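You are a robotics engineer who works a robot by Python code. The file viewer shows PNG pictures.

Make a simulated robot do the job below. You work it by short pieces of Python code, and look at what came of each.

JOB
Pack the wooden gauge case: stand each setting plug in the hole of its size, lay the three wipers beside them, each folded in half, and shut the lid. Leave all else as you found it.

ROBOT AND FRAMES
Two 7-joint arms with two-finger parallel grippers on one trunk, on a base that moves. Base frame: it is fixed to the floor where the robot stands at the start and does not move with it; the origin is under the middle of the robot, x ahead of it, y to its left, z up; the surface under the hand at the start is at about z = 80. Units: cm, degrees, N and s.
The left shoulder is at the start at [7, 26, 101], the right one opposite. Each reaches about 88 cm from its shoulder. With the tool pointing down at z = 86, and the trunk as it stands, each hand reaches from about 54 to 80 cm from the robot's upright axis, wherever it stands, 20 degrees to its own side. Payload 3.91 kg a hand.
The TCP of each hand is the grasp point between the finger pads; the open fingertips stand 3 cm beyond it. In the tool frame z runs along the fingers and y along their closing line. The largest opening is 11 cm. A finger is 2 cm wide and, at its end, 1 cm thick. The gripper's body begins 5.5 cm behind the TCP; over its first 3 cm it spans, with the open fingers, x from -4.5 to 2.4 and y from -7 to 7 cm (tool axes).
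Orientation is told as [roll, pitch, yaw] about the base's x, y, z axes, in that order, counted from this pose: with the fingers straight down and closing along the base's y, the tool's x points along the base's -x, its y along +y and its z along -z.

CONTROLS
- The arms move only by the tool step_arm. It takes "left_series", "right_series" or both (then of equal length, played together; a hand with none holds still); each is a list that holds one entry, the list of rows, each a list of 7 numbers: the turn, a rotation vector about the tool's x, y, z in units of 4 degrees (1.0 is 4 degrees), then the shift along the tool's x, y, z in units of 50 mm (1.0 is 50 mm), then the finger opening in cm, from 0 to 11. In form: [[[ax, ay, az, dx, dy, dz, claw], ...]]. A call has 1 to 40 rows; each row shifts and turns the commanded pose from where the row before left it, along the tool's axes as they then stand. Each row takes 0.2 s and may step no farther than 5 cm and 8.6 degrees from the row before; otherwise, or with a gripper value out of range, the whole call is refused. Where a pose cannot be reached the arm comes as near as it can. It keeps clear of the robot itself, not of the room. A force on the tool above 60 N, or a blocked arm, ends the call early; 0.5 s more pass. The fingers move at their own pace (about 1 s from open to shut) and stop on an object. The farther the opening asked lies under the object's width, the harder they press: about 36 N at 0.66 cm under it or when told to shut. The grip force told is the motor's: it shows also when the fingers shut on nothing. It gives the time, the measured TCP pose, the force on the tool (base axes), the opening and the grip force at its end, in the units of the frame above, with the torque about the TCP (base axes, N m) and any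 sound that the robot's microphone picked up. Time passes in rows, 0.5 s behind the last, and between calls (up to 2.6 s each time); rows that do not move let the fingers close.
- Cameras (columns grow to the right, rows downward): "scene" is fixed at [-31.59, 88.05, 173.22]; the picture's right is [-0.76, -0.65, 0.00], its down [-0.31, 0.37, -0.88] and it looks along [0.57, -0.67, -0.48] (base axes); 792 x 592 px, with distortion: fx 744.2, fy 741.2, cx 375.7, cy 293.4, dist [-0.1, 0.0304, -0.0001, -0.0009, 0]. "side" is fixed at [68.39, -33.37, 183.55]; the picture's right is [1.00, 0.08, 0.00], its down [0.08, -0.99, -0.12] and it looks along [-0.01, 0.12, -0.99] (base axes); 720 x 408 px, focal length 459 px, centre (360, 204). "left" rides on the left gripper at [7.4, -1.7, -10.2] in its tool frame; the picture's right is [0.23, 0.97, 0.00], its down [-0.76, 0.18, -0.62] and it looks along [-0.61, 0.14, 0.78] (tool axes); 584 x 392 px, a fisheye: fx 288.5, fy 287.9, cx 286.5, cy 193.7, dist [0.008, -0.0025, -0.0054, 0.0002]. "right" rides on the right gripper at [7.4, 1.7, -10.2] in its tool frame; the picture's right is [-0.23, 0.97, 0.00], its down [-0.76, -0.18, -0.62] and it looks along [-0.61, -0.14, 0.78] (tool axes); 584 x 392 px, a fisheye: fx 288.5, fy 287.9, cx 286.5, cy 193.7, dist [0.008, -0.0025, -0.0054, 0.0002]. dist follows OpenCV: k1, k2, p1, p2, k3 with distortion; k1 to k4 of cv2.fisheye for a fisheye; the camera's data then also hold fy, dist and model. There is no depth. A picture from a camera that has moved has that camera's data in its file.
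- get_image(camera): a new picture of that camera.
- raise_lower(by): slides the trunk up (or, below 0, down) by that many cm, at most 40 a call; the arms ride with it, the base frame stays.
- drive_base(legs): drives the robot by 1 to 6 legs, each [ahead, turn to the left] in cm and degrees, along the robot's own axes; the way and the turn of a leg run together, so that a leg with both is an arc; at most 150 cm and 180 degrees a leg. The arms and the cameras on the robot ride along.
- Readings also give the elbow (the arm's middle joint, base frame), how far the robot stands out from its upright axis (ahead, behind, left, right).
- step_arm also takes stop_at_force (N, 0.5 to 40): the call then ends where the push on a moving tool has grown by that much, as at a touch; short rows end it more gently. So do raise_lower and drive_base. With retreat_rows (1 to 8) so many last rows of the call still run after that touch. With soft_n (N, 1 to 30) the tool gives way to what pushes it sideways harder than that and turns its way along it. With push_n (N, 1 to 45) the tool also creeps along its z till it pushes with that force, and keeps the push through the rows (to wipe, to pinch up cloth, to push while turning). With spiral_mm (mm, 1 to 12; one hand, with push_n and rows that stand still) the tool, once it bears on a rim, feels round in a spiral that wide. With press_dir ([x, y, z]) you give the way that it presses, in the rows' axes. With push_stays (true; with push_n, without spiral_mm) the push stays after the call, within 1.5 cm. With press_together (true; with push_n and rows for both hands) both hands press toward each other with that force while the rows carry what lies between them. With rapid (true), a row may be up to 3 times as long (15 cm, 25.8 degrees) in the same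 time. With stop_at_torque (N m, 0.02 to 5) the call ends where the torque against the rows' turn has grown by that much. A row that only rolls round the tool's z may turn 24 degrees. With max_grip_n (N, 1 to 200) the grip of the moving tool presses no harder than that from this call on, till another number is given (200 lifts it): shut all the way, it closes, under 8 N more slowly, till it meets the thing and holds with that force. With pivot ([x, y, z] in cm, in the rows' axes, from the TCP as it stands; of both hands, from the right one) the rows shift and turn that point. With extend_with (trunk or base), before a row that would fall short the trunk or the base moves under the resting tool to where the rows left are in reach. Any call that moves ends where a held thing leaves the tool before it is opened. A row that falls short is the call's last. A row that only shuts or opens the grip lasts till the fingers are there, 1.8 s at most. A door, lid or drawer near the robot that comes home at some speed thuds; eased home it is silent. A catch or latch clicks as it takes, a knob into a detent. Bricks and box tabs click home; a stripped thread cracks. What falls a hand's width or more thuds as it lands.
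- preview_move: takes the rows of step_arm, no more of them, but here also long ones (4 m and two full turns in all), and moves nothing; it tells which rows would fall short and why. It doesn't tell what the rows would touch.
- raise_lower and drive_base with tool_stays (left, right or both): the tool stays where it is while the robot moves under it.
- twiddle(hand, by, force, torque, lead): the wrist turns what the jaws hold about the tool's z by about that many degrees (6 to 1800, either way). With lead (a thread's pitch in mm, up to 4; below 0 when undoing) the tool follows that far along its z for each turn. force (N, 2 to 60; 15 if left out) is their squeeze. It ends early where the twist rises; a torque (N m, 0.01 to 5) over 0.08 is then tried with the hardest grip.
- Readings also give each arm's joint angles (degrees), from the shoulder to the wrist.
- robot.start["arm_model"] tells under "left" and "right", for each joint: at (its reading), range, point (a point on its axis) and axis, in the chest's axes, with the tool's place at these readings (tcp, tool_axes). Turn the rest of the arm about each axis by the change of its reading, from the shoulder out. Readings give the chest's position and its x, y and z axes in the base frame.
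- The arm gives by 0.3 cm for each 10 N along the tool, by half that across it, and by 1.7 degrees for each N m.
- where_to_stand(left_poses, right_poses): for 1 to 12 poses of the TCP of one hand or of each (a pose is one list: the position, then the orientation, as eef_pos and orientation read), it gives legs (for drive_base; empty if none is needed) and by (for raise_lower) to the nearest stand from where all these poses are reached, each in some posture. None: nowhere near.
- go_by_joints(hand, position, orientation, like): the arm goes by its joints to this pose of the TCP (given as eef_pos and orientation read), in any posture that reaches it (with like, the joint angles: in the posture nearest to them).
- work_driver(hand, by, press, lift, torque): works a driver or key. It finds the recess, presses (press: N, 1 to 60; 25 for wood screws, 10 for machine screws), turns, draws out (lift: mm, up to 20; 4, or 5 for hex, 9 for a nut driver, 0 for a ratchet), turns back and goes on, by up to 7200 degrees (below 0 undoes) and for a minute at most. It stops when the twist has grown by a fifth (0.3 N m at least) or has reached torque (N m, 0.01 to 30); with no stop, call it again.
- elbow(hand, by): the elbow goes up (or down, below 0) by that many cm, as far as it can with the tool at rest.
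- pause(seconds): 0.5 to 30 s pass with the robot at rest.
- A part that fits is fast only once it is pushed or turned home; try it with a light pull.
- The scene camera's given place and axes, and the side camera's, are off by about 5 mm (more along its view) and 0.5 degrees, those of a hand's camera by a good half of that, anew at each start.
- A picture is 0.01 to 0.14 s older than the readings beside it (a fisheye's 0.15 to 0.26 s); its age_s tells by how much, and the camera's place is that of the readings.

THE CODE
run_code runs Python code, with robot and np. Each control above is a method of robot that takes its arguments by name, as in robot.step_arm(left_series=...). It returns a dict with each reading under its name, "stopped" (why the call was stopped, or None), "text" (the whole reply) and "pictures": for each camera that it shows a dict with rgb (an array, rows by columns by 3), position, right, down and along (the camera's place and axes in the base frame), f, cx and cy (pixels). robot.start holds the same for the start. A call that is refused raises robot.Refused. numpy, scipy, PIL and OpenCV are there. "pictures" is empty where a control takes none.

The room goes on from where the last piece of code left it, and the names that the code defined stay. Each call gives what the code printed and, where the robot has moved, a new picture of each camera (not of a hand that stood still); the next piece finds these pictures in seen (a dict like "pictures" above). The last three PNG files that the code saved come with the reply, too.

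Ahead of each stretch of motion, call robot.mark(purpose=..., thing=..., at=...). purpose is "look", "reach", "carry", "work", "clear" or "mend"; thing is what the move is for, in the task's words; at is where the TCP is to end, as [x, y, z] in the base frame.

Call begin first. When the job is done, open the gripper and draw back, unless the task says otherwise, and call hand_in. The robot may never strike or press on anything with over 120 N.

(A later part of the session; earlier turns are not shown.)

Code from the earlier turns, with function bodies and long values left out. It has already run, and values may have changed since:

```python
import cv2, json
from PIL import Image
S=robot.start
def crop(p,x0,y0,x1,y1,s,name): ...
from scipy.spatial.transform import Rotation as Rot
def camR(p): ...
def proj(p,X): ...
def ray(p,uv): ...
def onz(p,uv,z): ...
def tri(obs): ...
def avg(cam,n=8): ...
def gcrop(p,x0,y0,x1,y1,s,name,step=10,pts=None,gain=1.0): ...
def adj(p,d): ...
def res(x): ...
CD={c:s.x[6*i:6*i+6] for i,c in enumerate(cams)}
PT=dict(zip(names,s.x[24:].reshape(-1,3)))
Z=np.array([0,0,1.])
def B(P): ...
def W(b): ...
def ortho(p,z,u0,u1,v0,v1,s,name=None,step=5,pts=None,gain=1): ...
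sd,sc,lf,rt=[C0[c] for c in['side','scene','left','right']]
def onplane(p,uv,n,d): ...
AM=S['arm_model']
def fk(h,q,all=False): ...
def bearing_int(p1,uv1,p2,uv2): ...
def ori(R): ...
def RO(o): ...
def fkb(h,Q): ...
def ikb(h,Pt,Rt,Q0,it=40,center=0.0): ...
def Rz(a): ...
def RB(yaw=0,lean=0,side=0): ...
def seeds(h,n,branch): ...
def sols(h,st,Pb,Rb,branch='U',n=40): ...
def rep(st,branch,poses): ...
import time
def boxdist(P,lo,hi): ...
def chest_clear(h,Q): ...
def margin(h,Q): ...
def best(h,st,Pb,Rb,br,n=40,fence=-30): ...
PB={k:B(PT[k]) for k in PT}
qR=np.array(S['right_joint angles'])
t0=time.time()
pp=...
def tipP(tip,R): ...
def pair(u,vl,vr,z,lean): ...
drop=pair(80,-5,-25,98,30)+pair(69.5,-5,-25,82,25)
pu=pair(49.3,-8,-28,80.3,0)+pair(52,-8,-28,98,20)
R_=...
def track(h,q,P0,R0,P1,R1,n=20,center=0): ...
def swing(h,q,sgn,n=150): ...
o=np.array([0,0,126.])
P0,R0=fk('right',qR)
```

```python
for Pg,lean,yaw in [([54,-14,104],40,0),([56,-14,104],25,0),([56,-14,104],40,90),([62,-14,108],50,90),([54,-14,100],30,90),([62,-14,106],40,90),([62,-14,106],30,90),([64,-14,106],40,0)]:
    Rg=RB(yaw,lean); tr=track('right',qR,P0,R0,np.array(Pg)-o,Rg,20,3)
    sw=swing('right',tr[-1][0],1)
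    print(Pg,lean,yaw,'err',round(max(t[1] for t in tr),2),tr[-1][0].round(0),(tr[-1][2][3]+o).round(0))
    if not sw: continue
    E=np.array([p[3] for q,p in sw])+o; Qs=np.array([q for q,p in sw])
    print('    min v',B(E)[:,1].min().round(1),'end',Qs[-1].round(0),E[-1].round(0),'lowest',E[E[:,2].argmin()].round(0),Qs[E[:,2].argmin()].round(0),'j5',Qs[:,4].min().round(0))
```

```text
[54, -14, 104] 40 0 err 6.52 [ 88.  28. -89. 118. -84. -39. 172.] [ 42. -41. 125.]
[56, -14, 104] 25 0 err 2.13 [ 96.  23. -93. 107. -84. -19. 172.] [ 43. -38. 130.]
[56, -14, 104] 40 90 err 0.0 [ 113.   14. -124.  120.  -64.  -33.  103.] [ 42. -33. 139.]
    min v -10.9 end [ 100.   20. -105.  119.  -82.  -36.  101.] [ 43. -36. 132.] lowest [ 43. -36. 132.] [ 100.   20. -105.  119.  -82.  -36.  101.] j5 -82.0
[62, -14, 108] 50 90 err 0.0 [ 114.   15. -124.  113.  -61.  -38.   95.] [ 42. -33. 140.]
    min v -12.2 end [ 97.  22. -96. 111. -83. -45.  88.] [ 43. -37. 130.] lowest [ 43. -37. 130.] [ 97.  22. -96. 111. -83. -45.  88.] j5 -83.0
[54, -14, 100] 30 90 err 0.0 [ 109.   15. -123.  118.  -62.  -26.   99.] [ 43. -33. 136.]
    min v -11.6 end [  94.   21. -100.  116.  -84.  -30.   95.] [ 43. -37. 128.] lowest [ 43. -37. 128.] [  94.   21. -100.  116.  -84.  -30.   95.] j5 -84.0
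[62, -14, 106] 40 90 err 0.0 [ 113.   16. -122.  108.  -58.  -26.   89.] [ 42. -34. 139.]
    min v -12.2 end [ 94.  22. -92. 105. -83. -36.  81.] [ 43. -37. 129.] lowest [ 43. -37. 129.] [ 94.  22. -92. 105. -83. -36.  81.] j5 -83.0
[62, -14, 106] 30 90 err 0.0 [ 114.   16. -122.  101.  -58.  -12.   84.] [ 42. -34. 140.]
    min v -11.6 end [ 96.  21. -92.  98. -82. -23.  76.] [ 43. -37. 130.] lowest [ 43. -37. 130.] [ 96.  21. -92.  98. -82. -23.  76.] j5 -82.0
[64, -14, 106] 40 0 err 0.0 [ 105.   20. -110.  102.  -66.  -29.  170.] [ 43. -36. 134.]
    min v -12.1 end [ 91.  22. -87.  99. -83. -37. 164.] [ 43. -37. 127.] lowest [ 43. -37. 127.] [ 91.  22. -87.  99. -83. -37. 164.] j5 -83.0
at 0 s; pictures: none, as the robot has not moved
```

```python
for Pg,lean,yaw,az in [([66,-14,106],40,60,25),([64,-14,106],40,60,30),([62,-14,105],40,50,35),([66,-14,104],30,60,30),([60,-14,104],40,50,35),([66,-14,106],45,70,20)]:
    Rg=Rz(az)@RB(yaw,lean); tr=track('right',qR,P0,R0,np.array(Pg)-o,Rg,20,3)
    sw=swing('right',tr[-1][0],1)
    print(Pg,lean,yaw,az,'err',round(max(t[1] for t in tr),2),tr[-1][0].round(0),(tr[-1][2][3]+o).round(0))
    if not sw: continue
    E=np.array([p[3] for q,p in sw])+o; Qs=np.array([q for q,p in sw])
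    print('    min v',B(E)[:,1].min().round(1),'end',Qs[-1].round(0),E[-1].round(0),'lowest',E[E[:,2].argmin()].round(0),Qs[E[:,2].argmin()].round(0),'j5',Qs[:,4].min().round(0))
```

```text
[66, -14, 106] 40 60 25 err 0.0 [ 106.   28. -116.   99.  -42.  -17.   74.] [ 41. -41. 134.]
    min v -18.1 end [ 69.  25. -50.  93. -84. -39.  53.] [ 41. -40. 115.] lowest [ 41. -40. 115.] [ 69.  25. -50.  93. -84. -39.  53.] j5 -84.0
[64, -14, 106] 40 60 30 err 0.0 [ 106.   31. -115.  103.  -41.  -17.   69.] [ 40. -43. 134.]
    min v -19.8 end [ 69.  27. -51.  98. -83. -35.  52.] [ 40. -41. 116.] lowest [ 40. -41. 116.] [ 69.  27. -51.  98. -83. -35.  52.] j5 -83.0
[62, -14, 105] 40 50 35 err 0.0 [ 104.   33. -113.  107.  -39.  -17.   74.] [ 39. -45. 133.]
    min v -21.4 end [ 66.  29. -49. 102. -83. -33.  58.] [ 39. -42. 114.] lowest [ 39. -42. 114.] [ 66.  29. -49. 102. -83. -33.  58.] j5 -83.0
[66, -14, 104] 30 60 30 err 0.0 [ 106.   24. -117.   91.  -45.   -4.   69.] [ 42. -39. 135.]
    min v -15.5 end [ 77.  24. -61.  84. -83. -27.  49.] [ 42. -39. 119.] lowest [ 42. -39. 119.] [ 77.  24. -61.  84. -83. -27.  49.] j5 -83.0
[60, -14, 104] 40 50 35 err 0.0 [ 103.   35. -113.  111.  -40.  -21.   75.] [ 39. -45. 132.]
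    min v -22.2 end [ 65.  31. -51. 107. -83. -33.  62.] [ 38. -43. 114.] lowest [ 38. -43. 114.] [ 65.  31. -51. 107. -83. -33.  62.] j5 -83.0
[66, -14, 106] 45 70 20 err 0.0 [ 106.   28. -117.  103.  -40.  -26.   69.] [ 41. -41. 134.]
    min v -18.5 end [ 65.  24. -46.  97. -83. -48.  45.] [ 40. -39. 113.] lowest [ 40. -39. 113.] [ 65.  24. -46.  97. -83. -48.  45.] j5 -83.0
at 0 s; pictures: none, as the robot has not moved
```

```python
for Pg,lean,yaw,az in [([68,-13,107],55,60,20),([66,-13,107],60,60,22),([69,-13,104],50,60,20),([70,-13,106],55,70,18),([68,-13,107],58,70,18)]:
    Rg=Rz(az)@RB(yaw,lean); tr=track('right',qR,P0,R0,np.array(Pg)-o,Rg,20,3)
    sw=swing('right',tr[-1][0],1)
    print(Pg,lean,yaw,az,'err',round(max(t[1] for t in tr),2),tr[-1][0].round(0),(tr[-1][2][3]+o).round(0),'path min v',min(B(t[2][3])[1] for t in tr).round(0))
    if not sw: continue
    E=np.array([p[3] for q,p in sw])+o; Qs=np.array([q for q,p in sw])
    print('    min v',B(E)[:,1].min().round(1),'end',Qs[-1].round(0),E[-1].round(0),'lowest',E[E[:,2].argmin()].round(0),Qs[E[:,2].argmin()].round(0),'j5',Qs[:,4].min().round(0))
```

```text
[68, -13, 107] 55 60 20 err 0.0 [ 103.   29. -116.  103.  -30.  -35.   72.] [ 41. -42. 132.] path min v -20.0
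    min v -19.6 end [  41.  -23.   -0.   99.   66.  -83. -142.] [ 32. -11. 102.] lowest [ 30. -14.  98.] [ 34. -19.   7. 104.  -7. -85. -78.] j5 -81.0
[66, -13, 107] 60 60 22 err 0.0 [ 100.   33. -115.  109.  -23.  -42.   64.] [ 40. -44. 130.] path min v -21.0
    min v -22.2 end [ 35. -23.  24. 106. -58. -82. -45.] [ 30. -13.  99.] lowest [ 32. -23.  98.] [ 38.  -6.   9. 104. -78. -74.  -5.] j5 -78.0
[69, -13, 104] 50 60 20 err 0.0 [ 101.   27. -117.   97.  -32.  -30.   72.] [ 42. -40. 131.] path min v -19.0
    min v -18.1 end [  42.  -23.    2.   93.   64.  -82. -141.] [ 33. -11. 102.] lowest [ 30. -16.  98.] [ 35. -16.   6.  98.  -8. -85. -74.] j5 -77.0
[70, -13, 106] 55 70 18 err 0.0 [ 102.   26. -119.   98.  -28.  -34.   63.] [ 42. -40. 132.] path min v -19.0
    min v -18.4 end [  38.  -23.    4.   97.   37.  -80. -127.] [ 31. -12. 100.] lowest [ 31. -17.  98.] [ 36. -14.   5.  98. -19. -81. -70.] j5 -64.0
[68, -13, 107] 58 70 18 err 0.0 [ 103.   29. -118.  104.  -27.  -40.   63.] [ 41. -42. 132.] path min v -19.0
    min v -19.9 end [  35.  -23.    2.  104.   34.  -81. -123.] [ 29. -11.  99.] lowest [ 29. -16.  97.] [ 33. -16.   7. 104. -21. -81. -71.] j5 -67.0
at 0 s; pictures: none, as the robot has not moved
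```

```python
ST={'r':S}
LOG=[]
def upd(r):
    if 'left_eef_pos' in r or 'right_eef_pos' in r:
        d=dict(ST['r']); d.update({k:v for k,v in r.items() if k!='pictures'}); ST['r']=d
    return r
RW=Rz(-28.5)
def pose(h):
    r=ST['r']; return B(np.array(r[h+'_eef_pos'],float)), RW.T@RO(r[h+'_orientation'])
def show(r=None,hands=('left','right')):
    q=ST['r']
    if r is not None and r.get('stopped'): print('STOPPED',r['stopped'])
    for h in hands:
        P,R=pose(h); print(h,'t',q['t'],'P',P.round(2),'ori',ori(R).round(1),'F',q[h+'_contact_force'],'T',q[h+'_torque'],'w',q[h+'_gripper_width'],'gf',q[h+'_finger_force'],'\n    q',q[h+'_joint angles'],'elbow',B(np.array(q[h+'_elbow'],float)).round(1))
    if r is not None:
        for k in r:
            if k not in S and k not in('pictures',): print('  ',k,':',r[k])
def to_rows(P0,R0,seq):
    rows=[]
    for P,R,g in seq:
        rv=np.degrees(Rot.from_matrix(R0.T@R).as_rotvec())/4; d=R0.T@(P-P0)/5
        rows.append([float(x) for x in rv]+[float(x) for x in d]+[float(g)]); P0,R0=P,R
    return rows
def plan(starts,ways,v=3.8,w=7.0,acc=1.3,blend=2.0,vend=None):
    # starts: {hand:(P,R,g)}; ways: {hand:[(P,R,g),...]} with equal counts; common timing, rounded corners
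    hs=list(ways); K=len(ways[hs[0]]); nodes={h:[starts[h]]+[(np.array(p,float),R,g) for p,R,g in ways[h]] for h in hs}
    L=[max(max(np.linalg.norm(nodes[h][i+1][0]-nodes[h][i][0]),np.degrees(Rot.from_matrix(nodes[h][i][1].T@nodes[h][i+1][1]).magnitude())*v/w,1e-3) for h in hs) for i in range(K)]
    cs=np.r_[0,np.cumsum(L)]; T=cs[-1]; ae=vend or acc
    def at(h,s):
        s=min(max(s,0),T); i=min(np.searchsorted(cs,s,side='right')-1,K-1); f=(s-cs[i])/L[i]; a,b=nodes[h][i],nodes[h][i+1]
        return a[0]+(b[0]-a[0])*f, a[1]@Rot.from_rotvec(Rot.from_matrix(a[1].T@b[1]).as_rotvec()*f).as_matrix(), a[2]+(b[2]-a[2])*f
    for n in range(1,200):
        k=np.arange(n); st=np.minimum(v,np.minimum(acc*(k+.7),ae*(n-k-.3)))
        if st.sum()>=T: break
    ss=np.cumsum(st)*T/st.sum(); out={}
    for h in hs:
        seq=[]
        for s in ss:
            b=min(blend,s,T-s); P=np.mean([at(h,s+x)[0] for x in np.linspace(-b,b,7)],0); _,R,g=at(h,s); seq.append((P,R,g))
        out[h]=seq
    return out
GR={'left':11.,'right':11.}
def run(seqs,check=True,dry=False,**kw):
    a={h+'_series':[to_rows(*pose(h),s)] for h,s in seqs.items()}
    if check or dry:
        t=robot.preview_move(**a)['text']
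        if dry: print(len(list(seqs.values())[0]),'rows;',t); return
        if 'short' in t and 'would fall short' in t: raise RuntimeError(t)
    r=upd(robot.step_arm(**a,**kw))
    for h,s in seqs.items(): GR[h]=s[-1][2]
    return r
def go(ways,dry=False,check=True,kw={},**pk):
    seqs=plan({h:(*pose(h),GR[h]) for h in ways},ways,**pk); return run(seqs,check=check,dry=dry,**kw)
def mark(purpose,thing,at): robot.mark(purpose=purpose,thing=thing,at=[round(float(x),1) for x in W(np.array(at,float))])
mark('reach','setting plugs (take a stand at the bench)',pose('left')[0])
r=upd(robot.raise_lower(by=25,tool_stays='both')); print(r['text']); show(r)
PRk=B(np.array([70,-10,107.])); RRk=RW.T@Rz(18)@RB(70,55)
go({'right':[(PRk,RRk,4)]},dry=True)
```

```text
t: 4.3
left_eef_pos: [60.12, 19.95, 106.68]
left_orientation: [0.0, 0.0, 0.0]
left_contact_force: [0.2, -0.2, -0.4]
left_torque: [0.03, 0.03, 0.0]
left_gripper_width: 10.98
left_finger_force: 0.1
left_joint angles: [113.9, 17.0, -123.2, 81.9, -67.5, 26.1, 153.4]
left_elbow: [41.5, 34.6, 139.3]
right_eef_pos: [54.38, -30.6, 106.74]
right_orientation: [0.0, 0.0, 0.0]
right_contact_force: [0.0, -0.2, 0.0]
right_torque: [0.02, -0.01, -0.01]
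right_gripper_width: 10.98
right_finger_force: 0.0
right_joint angles: [122.7, 32.1, -133.3, 100.2, -61.2, 22.6, 153.3]
right_elbow: [36.1, -44.2, 142.0]
trunk travel left (down, up): [-77.0, 17.0]
robot x, y, heading: [0.14, 0.25, 0.1]
stands out: [65.0, 28.0, 43.0, 52.0]
chest position: [0.04, -0.01, 125.88]
chest axes: [[1.0, 0.0, -0.0003], [0.0, 1.0, 0.0001], [0.0003, -0.0001, 1.0]]
left t 4.3 P [ 43.32  46.22 106.68] ori [ 0.   0.  28.5] F [0.2, -0.2, -0.4] T [0.03, 0.03, 0.0] w 10.98 gf 0.1 
    q [113.9, 17.0, -123.2, 81.9, -67.5, 26.1, 153.4] elbow [ 20.   50.2 139.3]
right t 4.3 P [ 62.39  -0.94 106.74] ori [ 0.   0.  28.5] F [0.0, -0.2, 0.0] T [0.02, -0.01, -0.01] w 10.98 gf 0.0 
    q [122.7, 32.1, -133.3, 100.2, -61.2, 22.6, 153.3] elbow [ 52.8 -21.6 142. ]
17 rows; every row is in reach
at 4 s; pictures: scene, side
```

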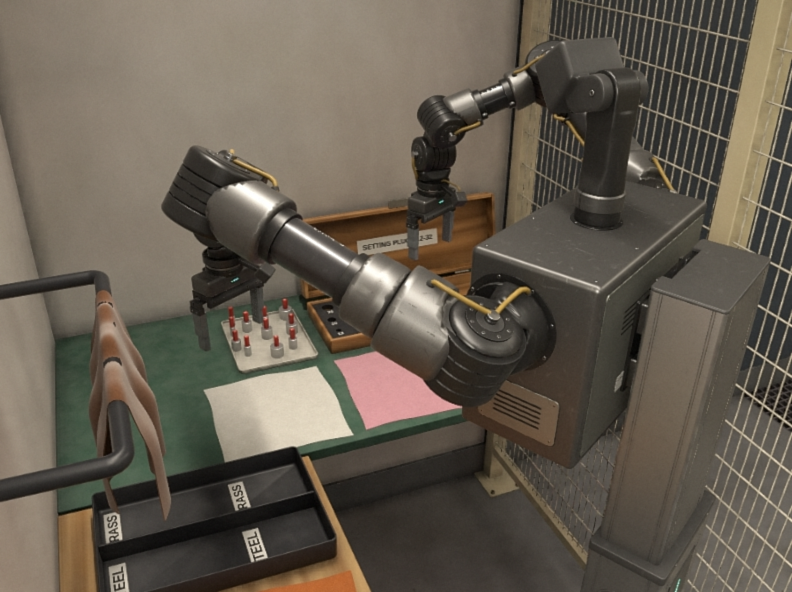

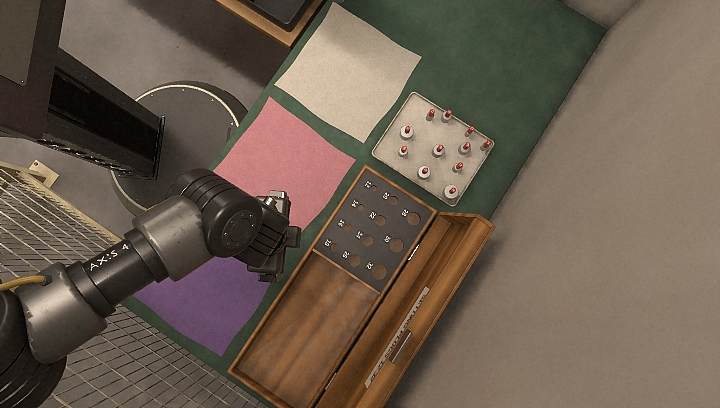

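```python
A1={c:avg(c,4) for c in ['side','scene']}
mark('reach','wipers (tuck the right arm clear of the fence)',PRk)
r=go({'right':[(PRk,RRk,4)]}); show(r); print(PRk,ori(RRk))
```

```text
left t 8.1 P [ 43.3   46.25 106.75] ori [ 0.   0.  28.5] F [0.0, -0.1, -0.1] T [0.02, -0.01, 0.0] w 10.98 gf 0.1 
    q [113.8, 17.0, -123.2, 81.9, -67.5, 26.0, 153.5] elbow [ 20.   50.2 139.4]
right t 8.1 P [ 66.24  24.66 107.03] ori [-53.4 -16.3 124.7] F [0.0, 0.1, -0.1] T [0.01, -0.01, -0.01] w 4.1 gf 0.1 
    q [107.3, 19.7, -124.9, 97.0, -28.0, -33.3, 71.6] elbow [ 54.6 -11.8 135.2]
   right joints allow a turn about the tool's z of : [250.0, -250.0]
[ 66.289  24.613 107.   ] [-53.309 -16.27  124.708]
at 8 s; pictures: scene, right, side
```

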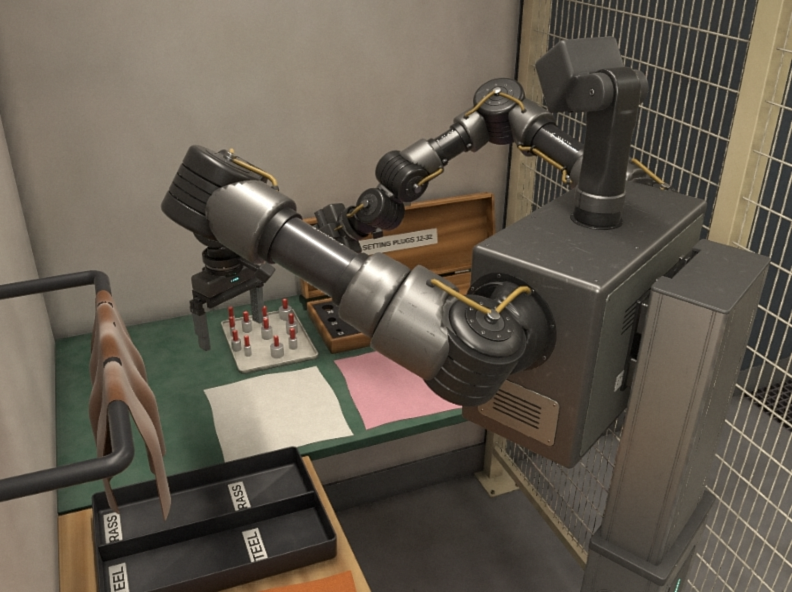

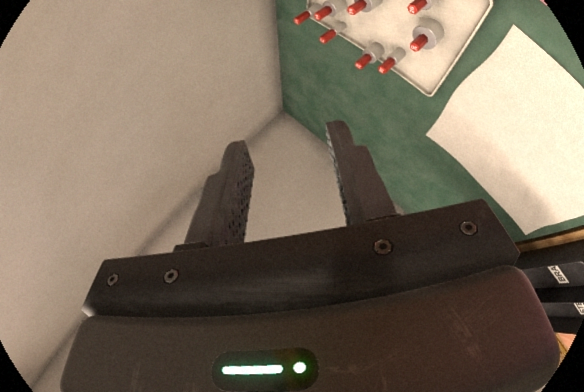

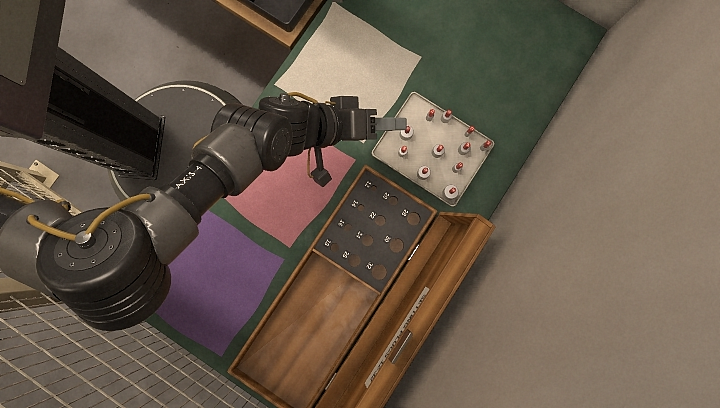

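```python
A2={c:avg(c,4) for c in ['side','right']}
sw=swing('right',ST['r']['right_joint angles'],1); E=np.array([p[3] for q,p in sw])+o; print(np.c_[E,B(E)[:,:2],[q for q,p in sw]][::6].round(0))
r=upd(robot.elbow(hand='right',by=-35)); print(r['text']); show(r)
```

```text
[[  42.  -37.  135.   55.  -12.  106.   20. -123.   97.  -29.  -34.   70.]
 [  42.  -39.  131.   56.  -14.   99.   24. -110.   96.  -36.  -36.   63.]
 [  42.  -40.  126.   56.  -15.   91.   26.  -97.   96.  -42.  -39.   56.]
 [  42.  -40.  122.   56.  -16.   83.   27.  -84.   95.  -47.  -43.   49.]
 [  41.  -40.  118.   55.  -15.   76.   26.  -71.   95.  -52.  -47.   42.]
 [  41.  -39.  114.   54.  -15.   68.   24.  -59.   94.  -57.  -51.   35.]
 [  40.  -37.  110.   53.  -14.   61.   20.  -46.   93.  -61.  -56.   27.]
 [  39.  -34.  107.   50.  -12.   55.   15.  -34.   93.  -63.  -61.   17.]
 [  38.  -31.  104.   48.   -9.   50.   10.  -23.   93.  -64.  -67.    7.]
 [  36.  -28.  102.   45.   -7.   46.    4.  -14.   93.  -62.  -72.   -5.]
 [  35.  -25.  100.   42.   -5.   43.   -2.   -7.   94.  -55.  -76.  -19.]
 [  34.  -22.   99.   40.   -3.   40.   -6.   -4.   95.  -46.  -78.  -33.]
 [  33.  -20.   99.   38.   -2.   39.   -8.   -2.   96.  -35.  -80.  -46.]
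 [  32.  -19.   98.   37.   -1.   37.  -11.   -2.   97.  -22.  -81.  -59.]
 [  31.  -17.   98.   36.   -0.   36.  -13.   -3.   98.  -10.  -81.  -72.]
 [  31.  -16.   98.   35.    1.   36.  -15.   -4.   98.    3.  -81.  -84.]
 [  31.  -15.   99.   34.    2.   36.  -16.   -5.   98.   16.  -81.  -96.]
 [  31.  -14.   99.   34.    3.   37.  -19.   -5.   97.   29.  -80. -109.]
 [  31.  -12.  100.   33.    4.   39.  -21.   -4.   96.   40.  -79. -122.]]
t: 11.0
left_eef_pos: [60.13, 19.94, 106.74]
left_orientation: [0.0, 0.0, 0.0]
left_contact_force: [-0.1, 0.3, -0.1]
left_torque: [-0.04, -0.01, 0.0]
left_gripper_width: 10.98
left_finger_force: 0.2
left_joint angles: [113.7, 17.0, -123.3, 81.9, -67.4, 26.0, 153.5]
left_elbow: [41.5, 34.6, 139.4]
right_eef_pos: [69.99, -9.96, 107.04]
right_orientation: [-53.2, -16.4, 96.1]
right_contact_force: [0.0, 0.1, -0.1]
right_torque: [0.01, -0.02, -0.01]
right_gripper_width: 4.1
right_finger_force: 0.1
right_joint angles: [45.0, 2.0, -11.5, 93.3, -60.3, -73.1, -9.2]
right_elbow: [35.9, -26.7, 101.5]
trunk travel left (down, up): [-77.0, 17.0]
robot x, y, heading: [0.14, 0.25, 0.1]
stands out: [74.0, 28.0, 43.0, 32.0]
chest position: [0.03, -0.0, 126.07]
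chest axes: [[1.0, 0.0, -0.0002], [0.0, 1.0, 0.0], [0.0002, 0.0, 1.0]]
left t 11.0 P [ 43.33  46.22 106.74] ori [ 0.   0.  28.5] F [-0.1, 0.3, -0.1] T [-0.04, -0.01, 0.0] w 10.98 gf 0.2 
    q [113.7, 17.0, -123.3, 81.9, -67.4, 26.0, 153.5] elbow [ 20.   50.2 139.4]
right t 11.0 P [ 66.26  24.64 107.04] ori [-53.2 -16.4 124.6] F [0.0, 0.1, -0.1] T [0.01, -0.02, -0.01] w 4.1 gf 0.1 
    q [45.0, 2.0, -11.5, 93.3, -60.3, -73.1, -9.2] elbow [ 44.3  -6.3 101.5]
at 11 s; pictures: scene, side
```

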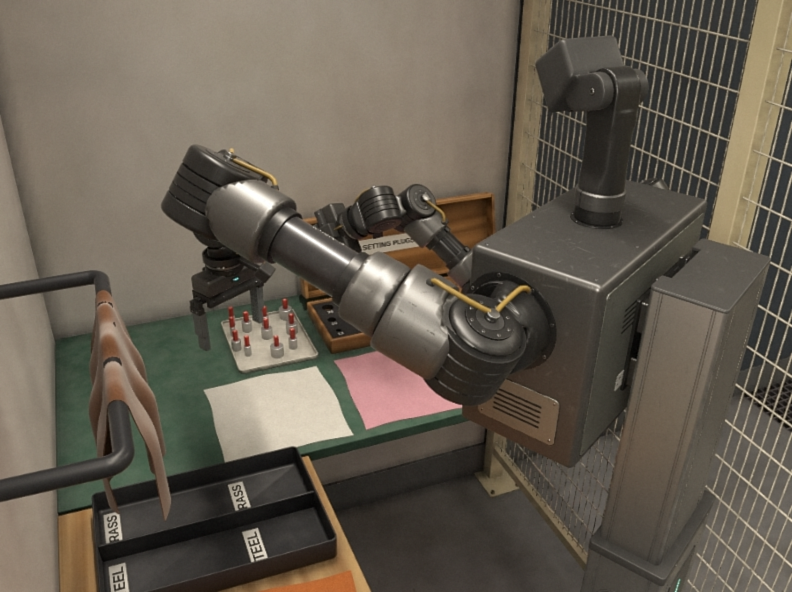

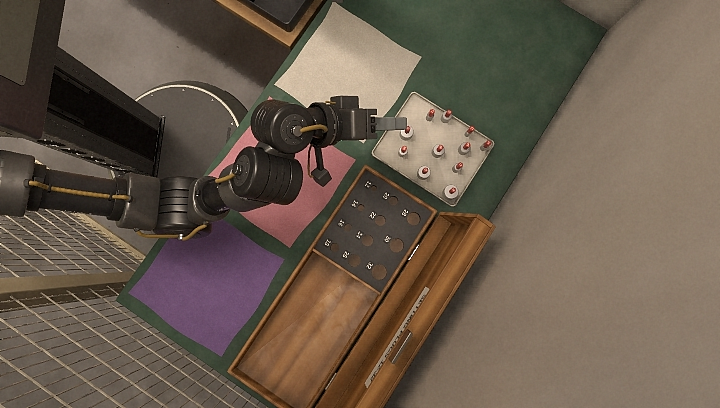

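```python
A3={c:avg(c,4) for c in ['side','scene']}
sd3,sc3=adj(A3['side'],CD['side']),adj(A3['scene'],CD['scene'])
gcrop(sd3,0,140,200,340,5,'a.png',step=10,gain=1.6)
gcrop(sc3,440,420,640,592,5,'b.png',step=10,gain=1.6)
print(B(onz(sc3,[(478,476),(492,497),(520,490)],0)), B(onz(sd3,[(36,160),(60,175),(50,189)],0)))
```

```text
[[ 92.646 -36.588   0.   ]
 [ 82.139 -36.156   0.   ]
 [ 81.51  -46.246   0.   ]] [[-57.    -35.132   0.   ]
 [-44.992 -34.704   0.   ]
 [-44.844 -41.477   0.   ]]
at 11 s; pictures: a.png, b.png
```

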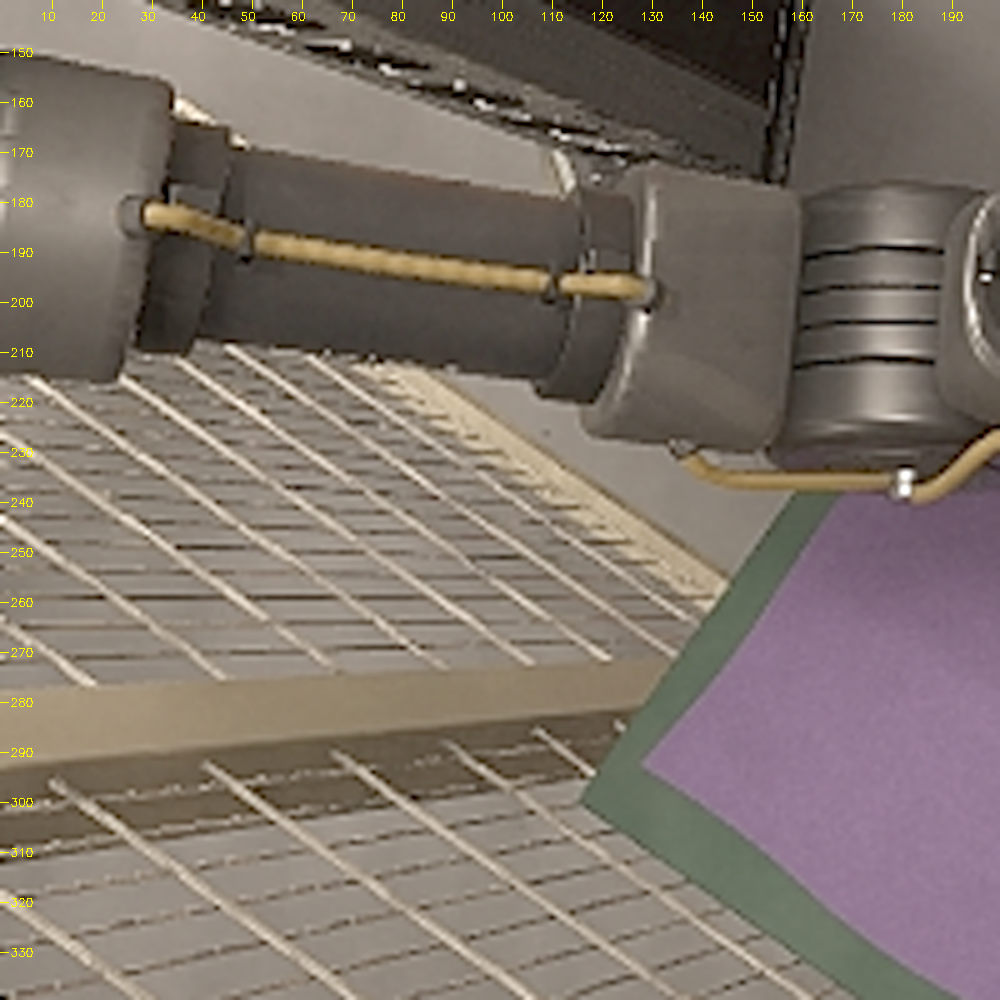

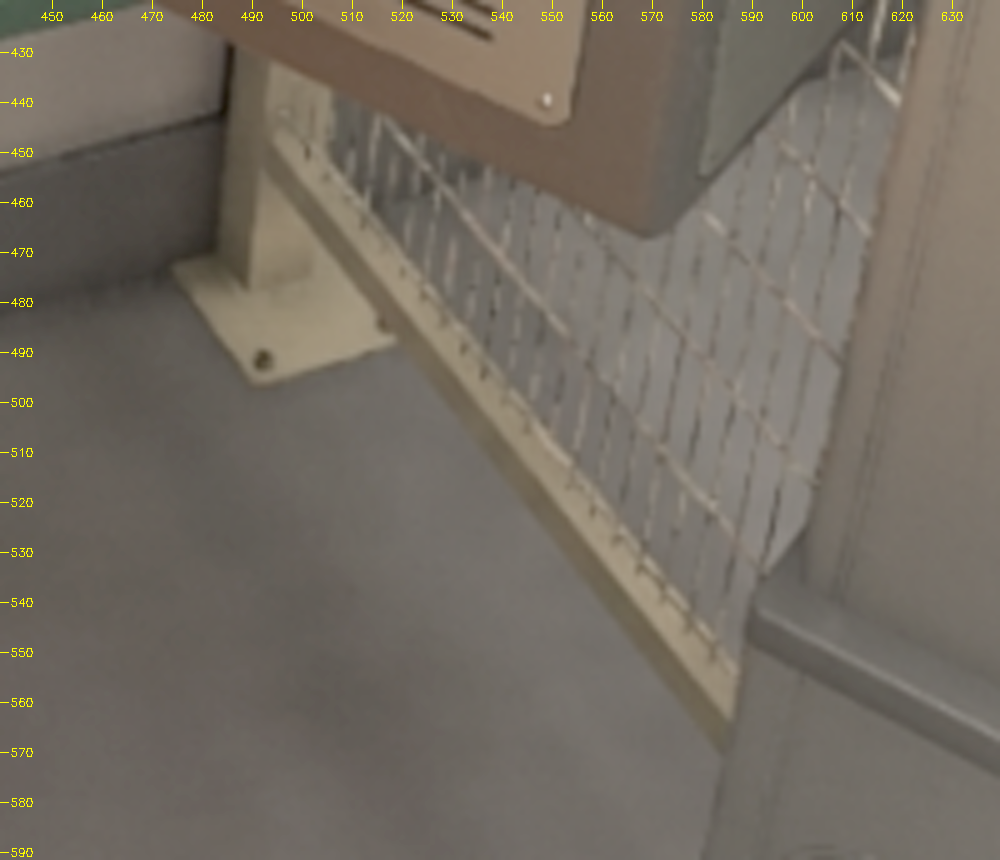

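```python
mark('reach','setting plugs (take a stand at the bench)',[78,13,106.7])
r=upd(robot.drive_base(legs=[[16,-37.5]])); print(r['text']); show(r)
```

```text
t: 13.8
left_eef_pos: [75.16, -24.64, 106.78]
left_orientation: [0.0, 0.0, -36.6]
left_contact_force: [-0.2, -0.2, 0.1]
left_torque: [0.03, -0.03, 0.01]
left_gripper_width: 10.98
left_finger_force: 0.1
left_joint angles: [113.7, 17.1, -123.1, 82.0, -67.5, 25.9, 153.4]
left_elbow: [69.0, -1.8, 139.4]
right_eef_pos: [65.3, -54.56, 107.11]
right_orientation: [-53.3, -16.4, 59.5]
right_contact_force: [0.2, -0.3, -0.1]
right_torque: [0.03, -0.01, 0.04]
right_gripper_width: 4.1
right_finger_force: 0.0
right_joint angles: [45.1, 2.1, -11.8, 93.3, -60.1, -73.1, -9.0]
right_elbow: [27.9, -47.8, 101.5]
trunk travel left (down, up): [-77.1, 16.9]
robot x, y, heading: [14.88, -4.97, -36.7]
stands out: [74.0, 28.0, 43.0, 32.0]
chest position: [15.02, -4.86, 126.07]
chest axes: [[0.803, -0.596, 0.0003], [0.596, 0.803, -0.0004], [0.0, 0.0005, 1.0]]
left t 13.8 P [ 77.81  14.21 106.78] ori [ 0.   0.  -8.1] F [-0.2, -0.2, 0.1] T [0.03, -0.03, 0.01] w 10.98 gf 0.1 
    q [113.7, 17.1, -123.1, 82.0, -67.5, 25.9, 153.4] elbow [ 61.5  31.3 139.4]
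right t 13.8 P [ 83.42 -16.79 107.11] ori [-53.3 -16.4  88. ] F [0.2, -0.3, -0.1] T [0.03, -0.01, 0.04] w 4.1 gf 0.0 
    q [45.1, 2.1, -11.8, 93.3, -60.1, -73.1, -9.0] elbow [ 47.3 -28.7 101.5]
at 14 s; pictures: scene, right, left, side
```

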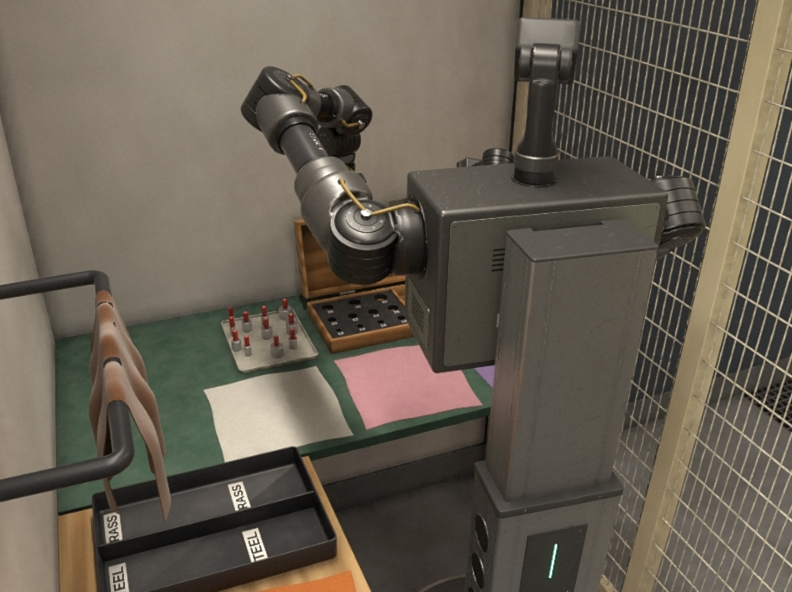

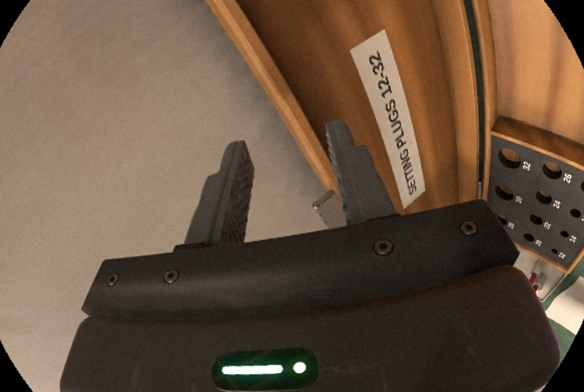

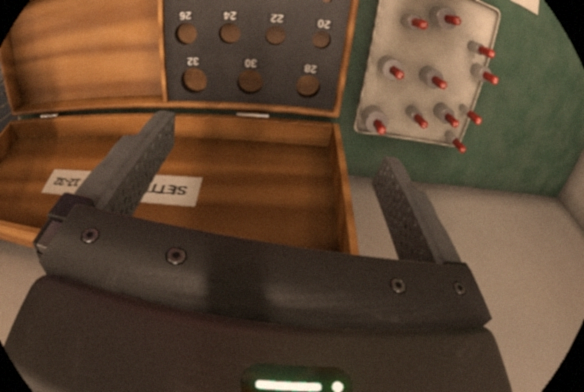

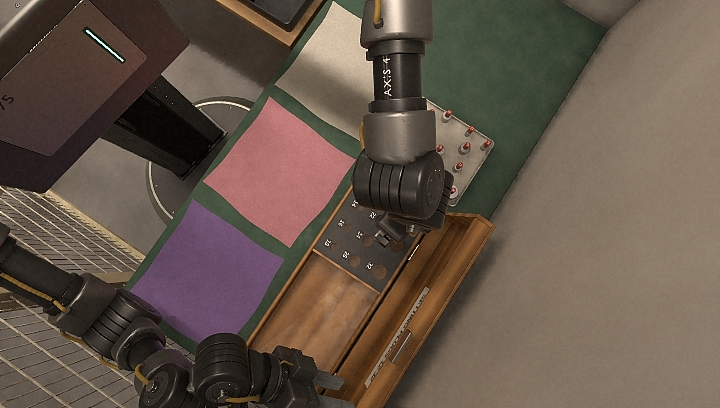

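```python
A4={c:avg(c,8) for c in ['left','right','scene','side']}
L4=A4['left']
hp=[PT[k] for k in PT if k[0] in 'ht']
gcrop(L4,150,0,360,120,6,'a.png',pts=proj(L4,hp))
gcrop(L4,350,0,520,170,6,'b.png',pts=proj(L4,hp))
gcrop(A4['scene'],215,280,420,380,6,'c.png',pts=proj(adj(A4['scene'],CD['scene']),hp))
P,R=pose('left'); Pw=W(P); Rw=RW@R
print(Rw.T@(L4['position']-Pw), camR(L4)@Rw)
```

```text
[  7.326  -1.742 -10.34 ] [[ 0.228  0.974  0.001]
 [-0.76   0.179 -0.625]
 [-0.608  0.142  0.781]]
at 14 s; pictures: a.png, b.png, c.png
```

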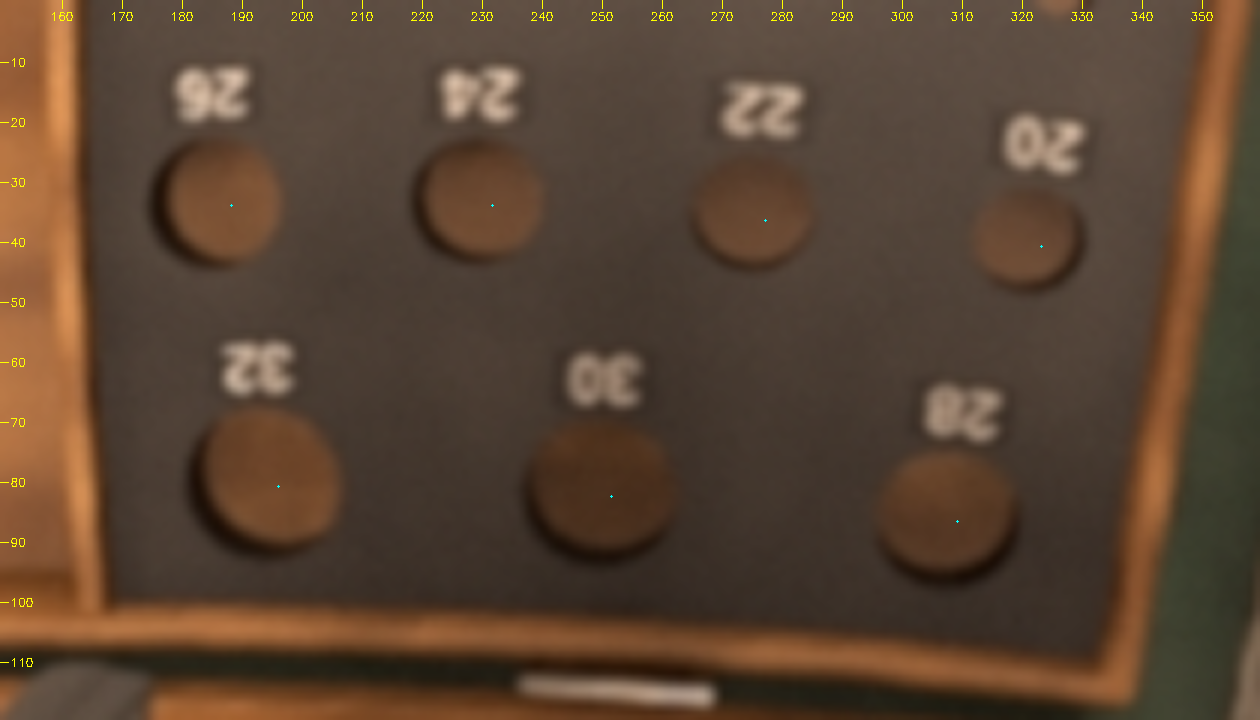

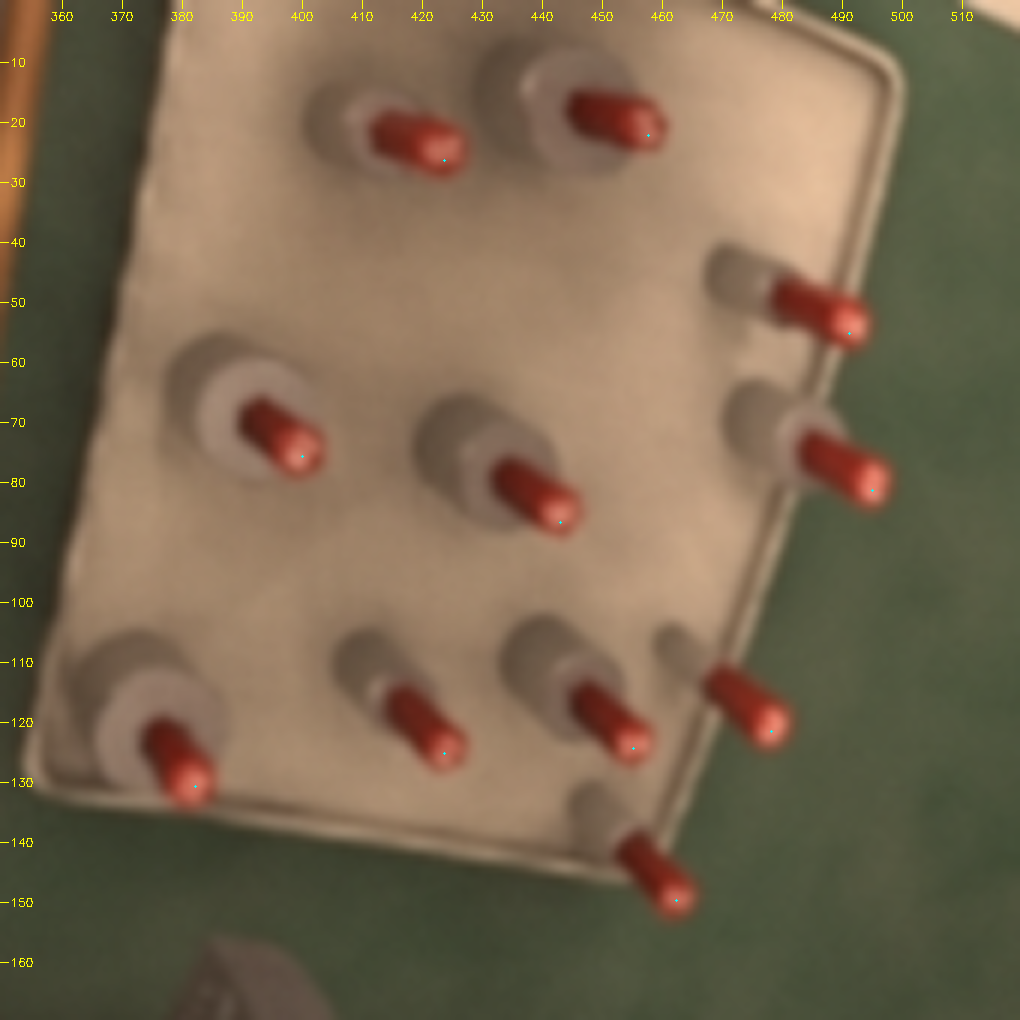

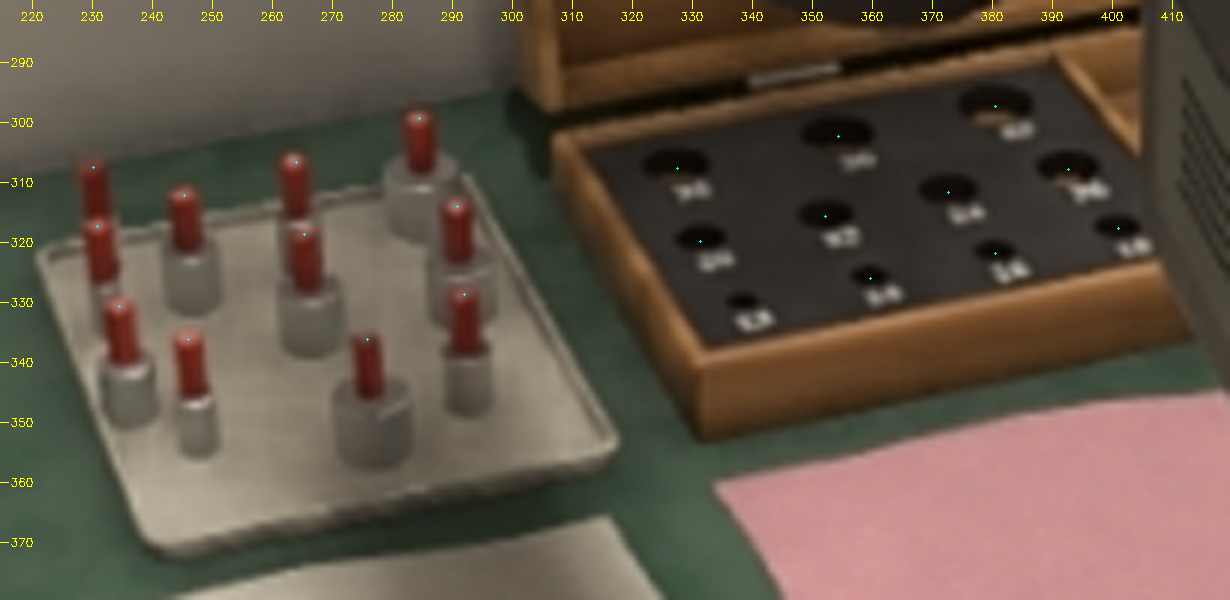

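```python
def vcam(p,X,half=2.6,s=40,up=Z,gain=1):
    # virtual pinhole view centred on X (world), metric at X's depth, upright axis up
    o=np.array(p['position']); a=X-o; a/=np.linalg.norm(a); r=np.cross(a,up); r/=np.linalg.norm(r); d=np.cross(a,r)
    n=int(2*half*s); g=(np.arange(n)+.5)/s-half; xx,yy=np.meshgrid(g,g)
    m=proj(p,(X+xx[...,None]*r+yy[...,None]*d).reshape(-1,3)).reshape(n,n,2).astype(np.float32)
    return cv2.remap(p['rgbf'].astype(np.float32),m[...,0],m[...,1],cv2.INTER_CUBIC)
guess=dict(D=12,E=14,B=16,J=18,H=20,C=22,F=24,G=26,I=28,A=30,K=32)
rows=[]
for p in (sd,L4,sc):
    row=[]
    for k,dm in guess.items():
        X=PT['top'+k].copy(); X[2]=81.8; im=np.clip(vcam(p,X,2.6,40),0,255).astype(np.uint8)
        for sx in(-1,1):
            x=int((2.6+sx*dm/20)*40); cv2.line(im,(x,100),(x,125),(0,255,255),1)
        cv2.putText(im,'%s %d'%(k,dm),(4,200),0,.5,(255,255,0),1); row.append(im)
    rows.append(row)
Image.fromarray(np.vstack([np.hstack(r[:6]) for r in rows])).save('a.png')
Image.fromarray(np.vstack([np.hstack(r[5:]) for r in rows])).save('b.png')
```

```text
at 14 s; pictures: a.png, b.png
```

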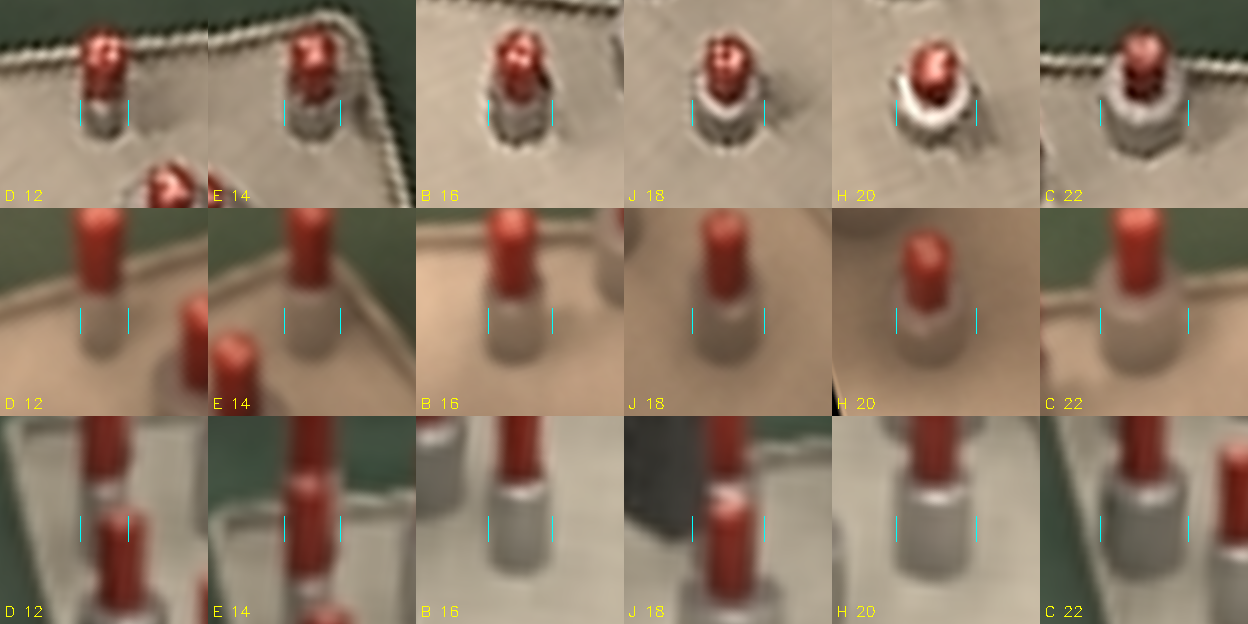

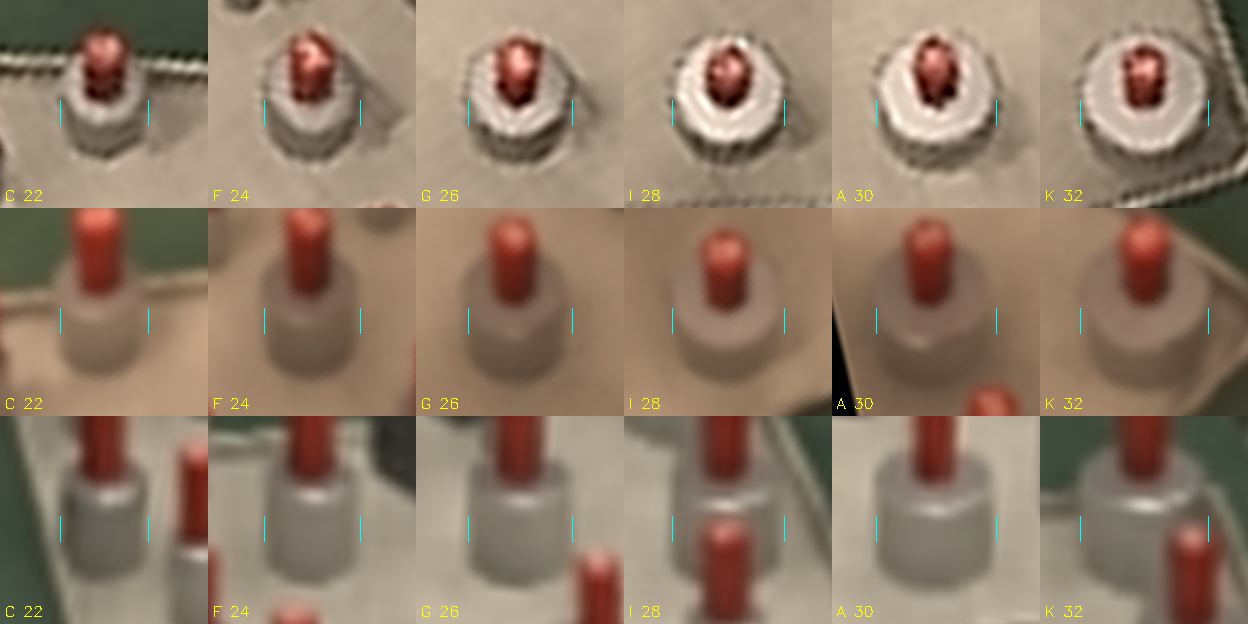

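```python
SIZE={v:k for k,v in guess.items()}
RP=RB(-20)
PL={d:PB['top'+k][:2].copy() for d,k in SIZE.items()}
tg=[*PL[30],91.0]
mark('reach','setting plug 30',[*PL[30],86.5])
r=go({'left':[(tg,RP,2.8)]}); show(r,['left'])
VIEWS=[]
def look(n=5,tag=''):
    p=avg('left',n); p['tag']=tag; p['P'],p['R']=pose('left'); VIEWS.append(p); return p
L4['tag']='stand'; L4['P'],L4['R']=P,R; VIEWS.append(L4)
p=look(tag='hover30')
gcrop(p,0,0,584,260,2.2,'a.png',step=20,pts=proj(p,hp))
```

```text
left t 16.4 P [68.83 32.87 90.98] ori [ -0.1  -0.1 -20. ] F [-0.1, -0.5, 0.0] T [0.07, -0.02, 0.0] w 2.7 gf 0.0 
    q [98.9, 47.9, -123.6, 104.5, -62.3, -0.7, 132.7] elbow [ 56.8  49.8 128.5]
   left joints allow a turn about the tool's z of : [310.0, -40.0]
at 16 s; pictures: scene, left, side, a.png
```

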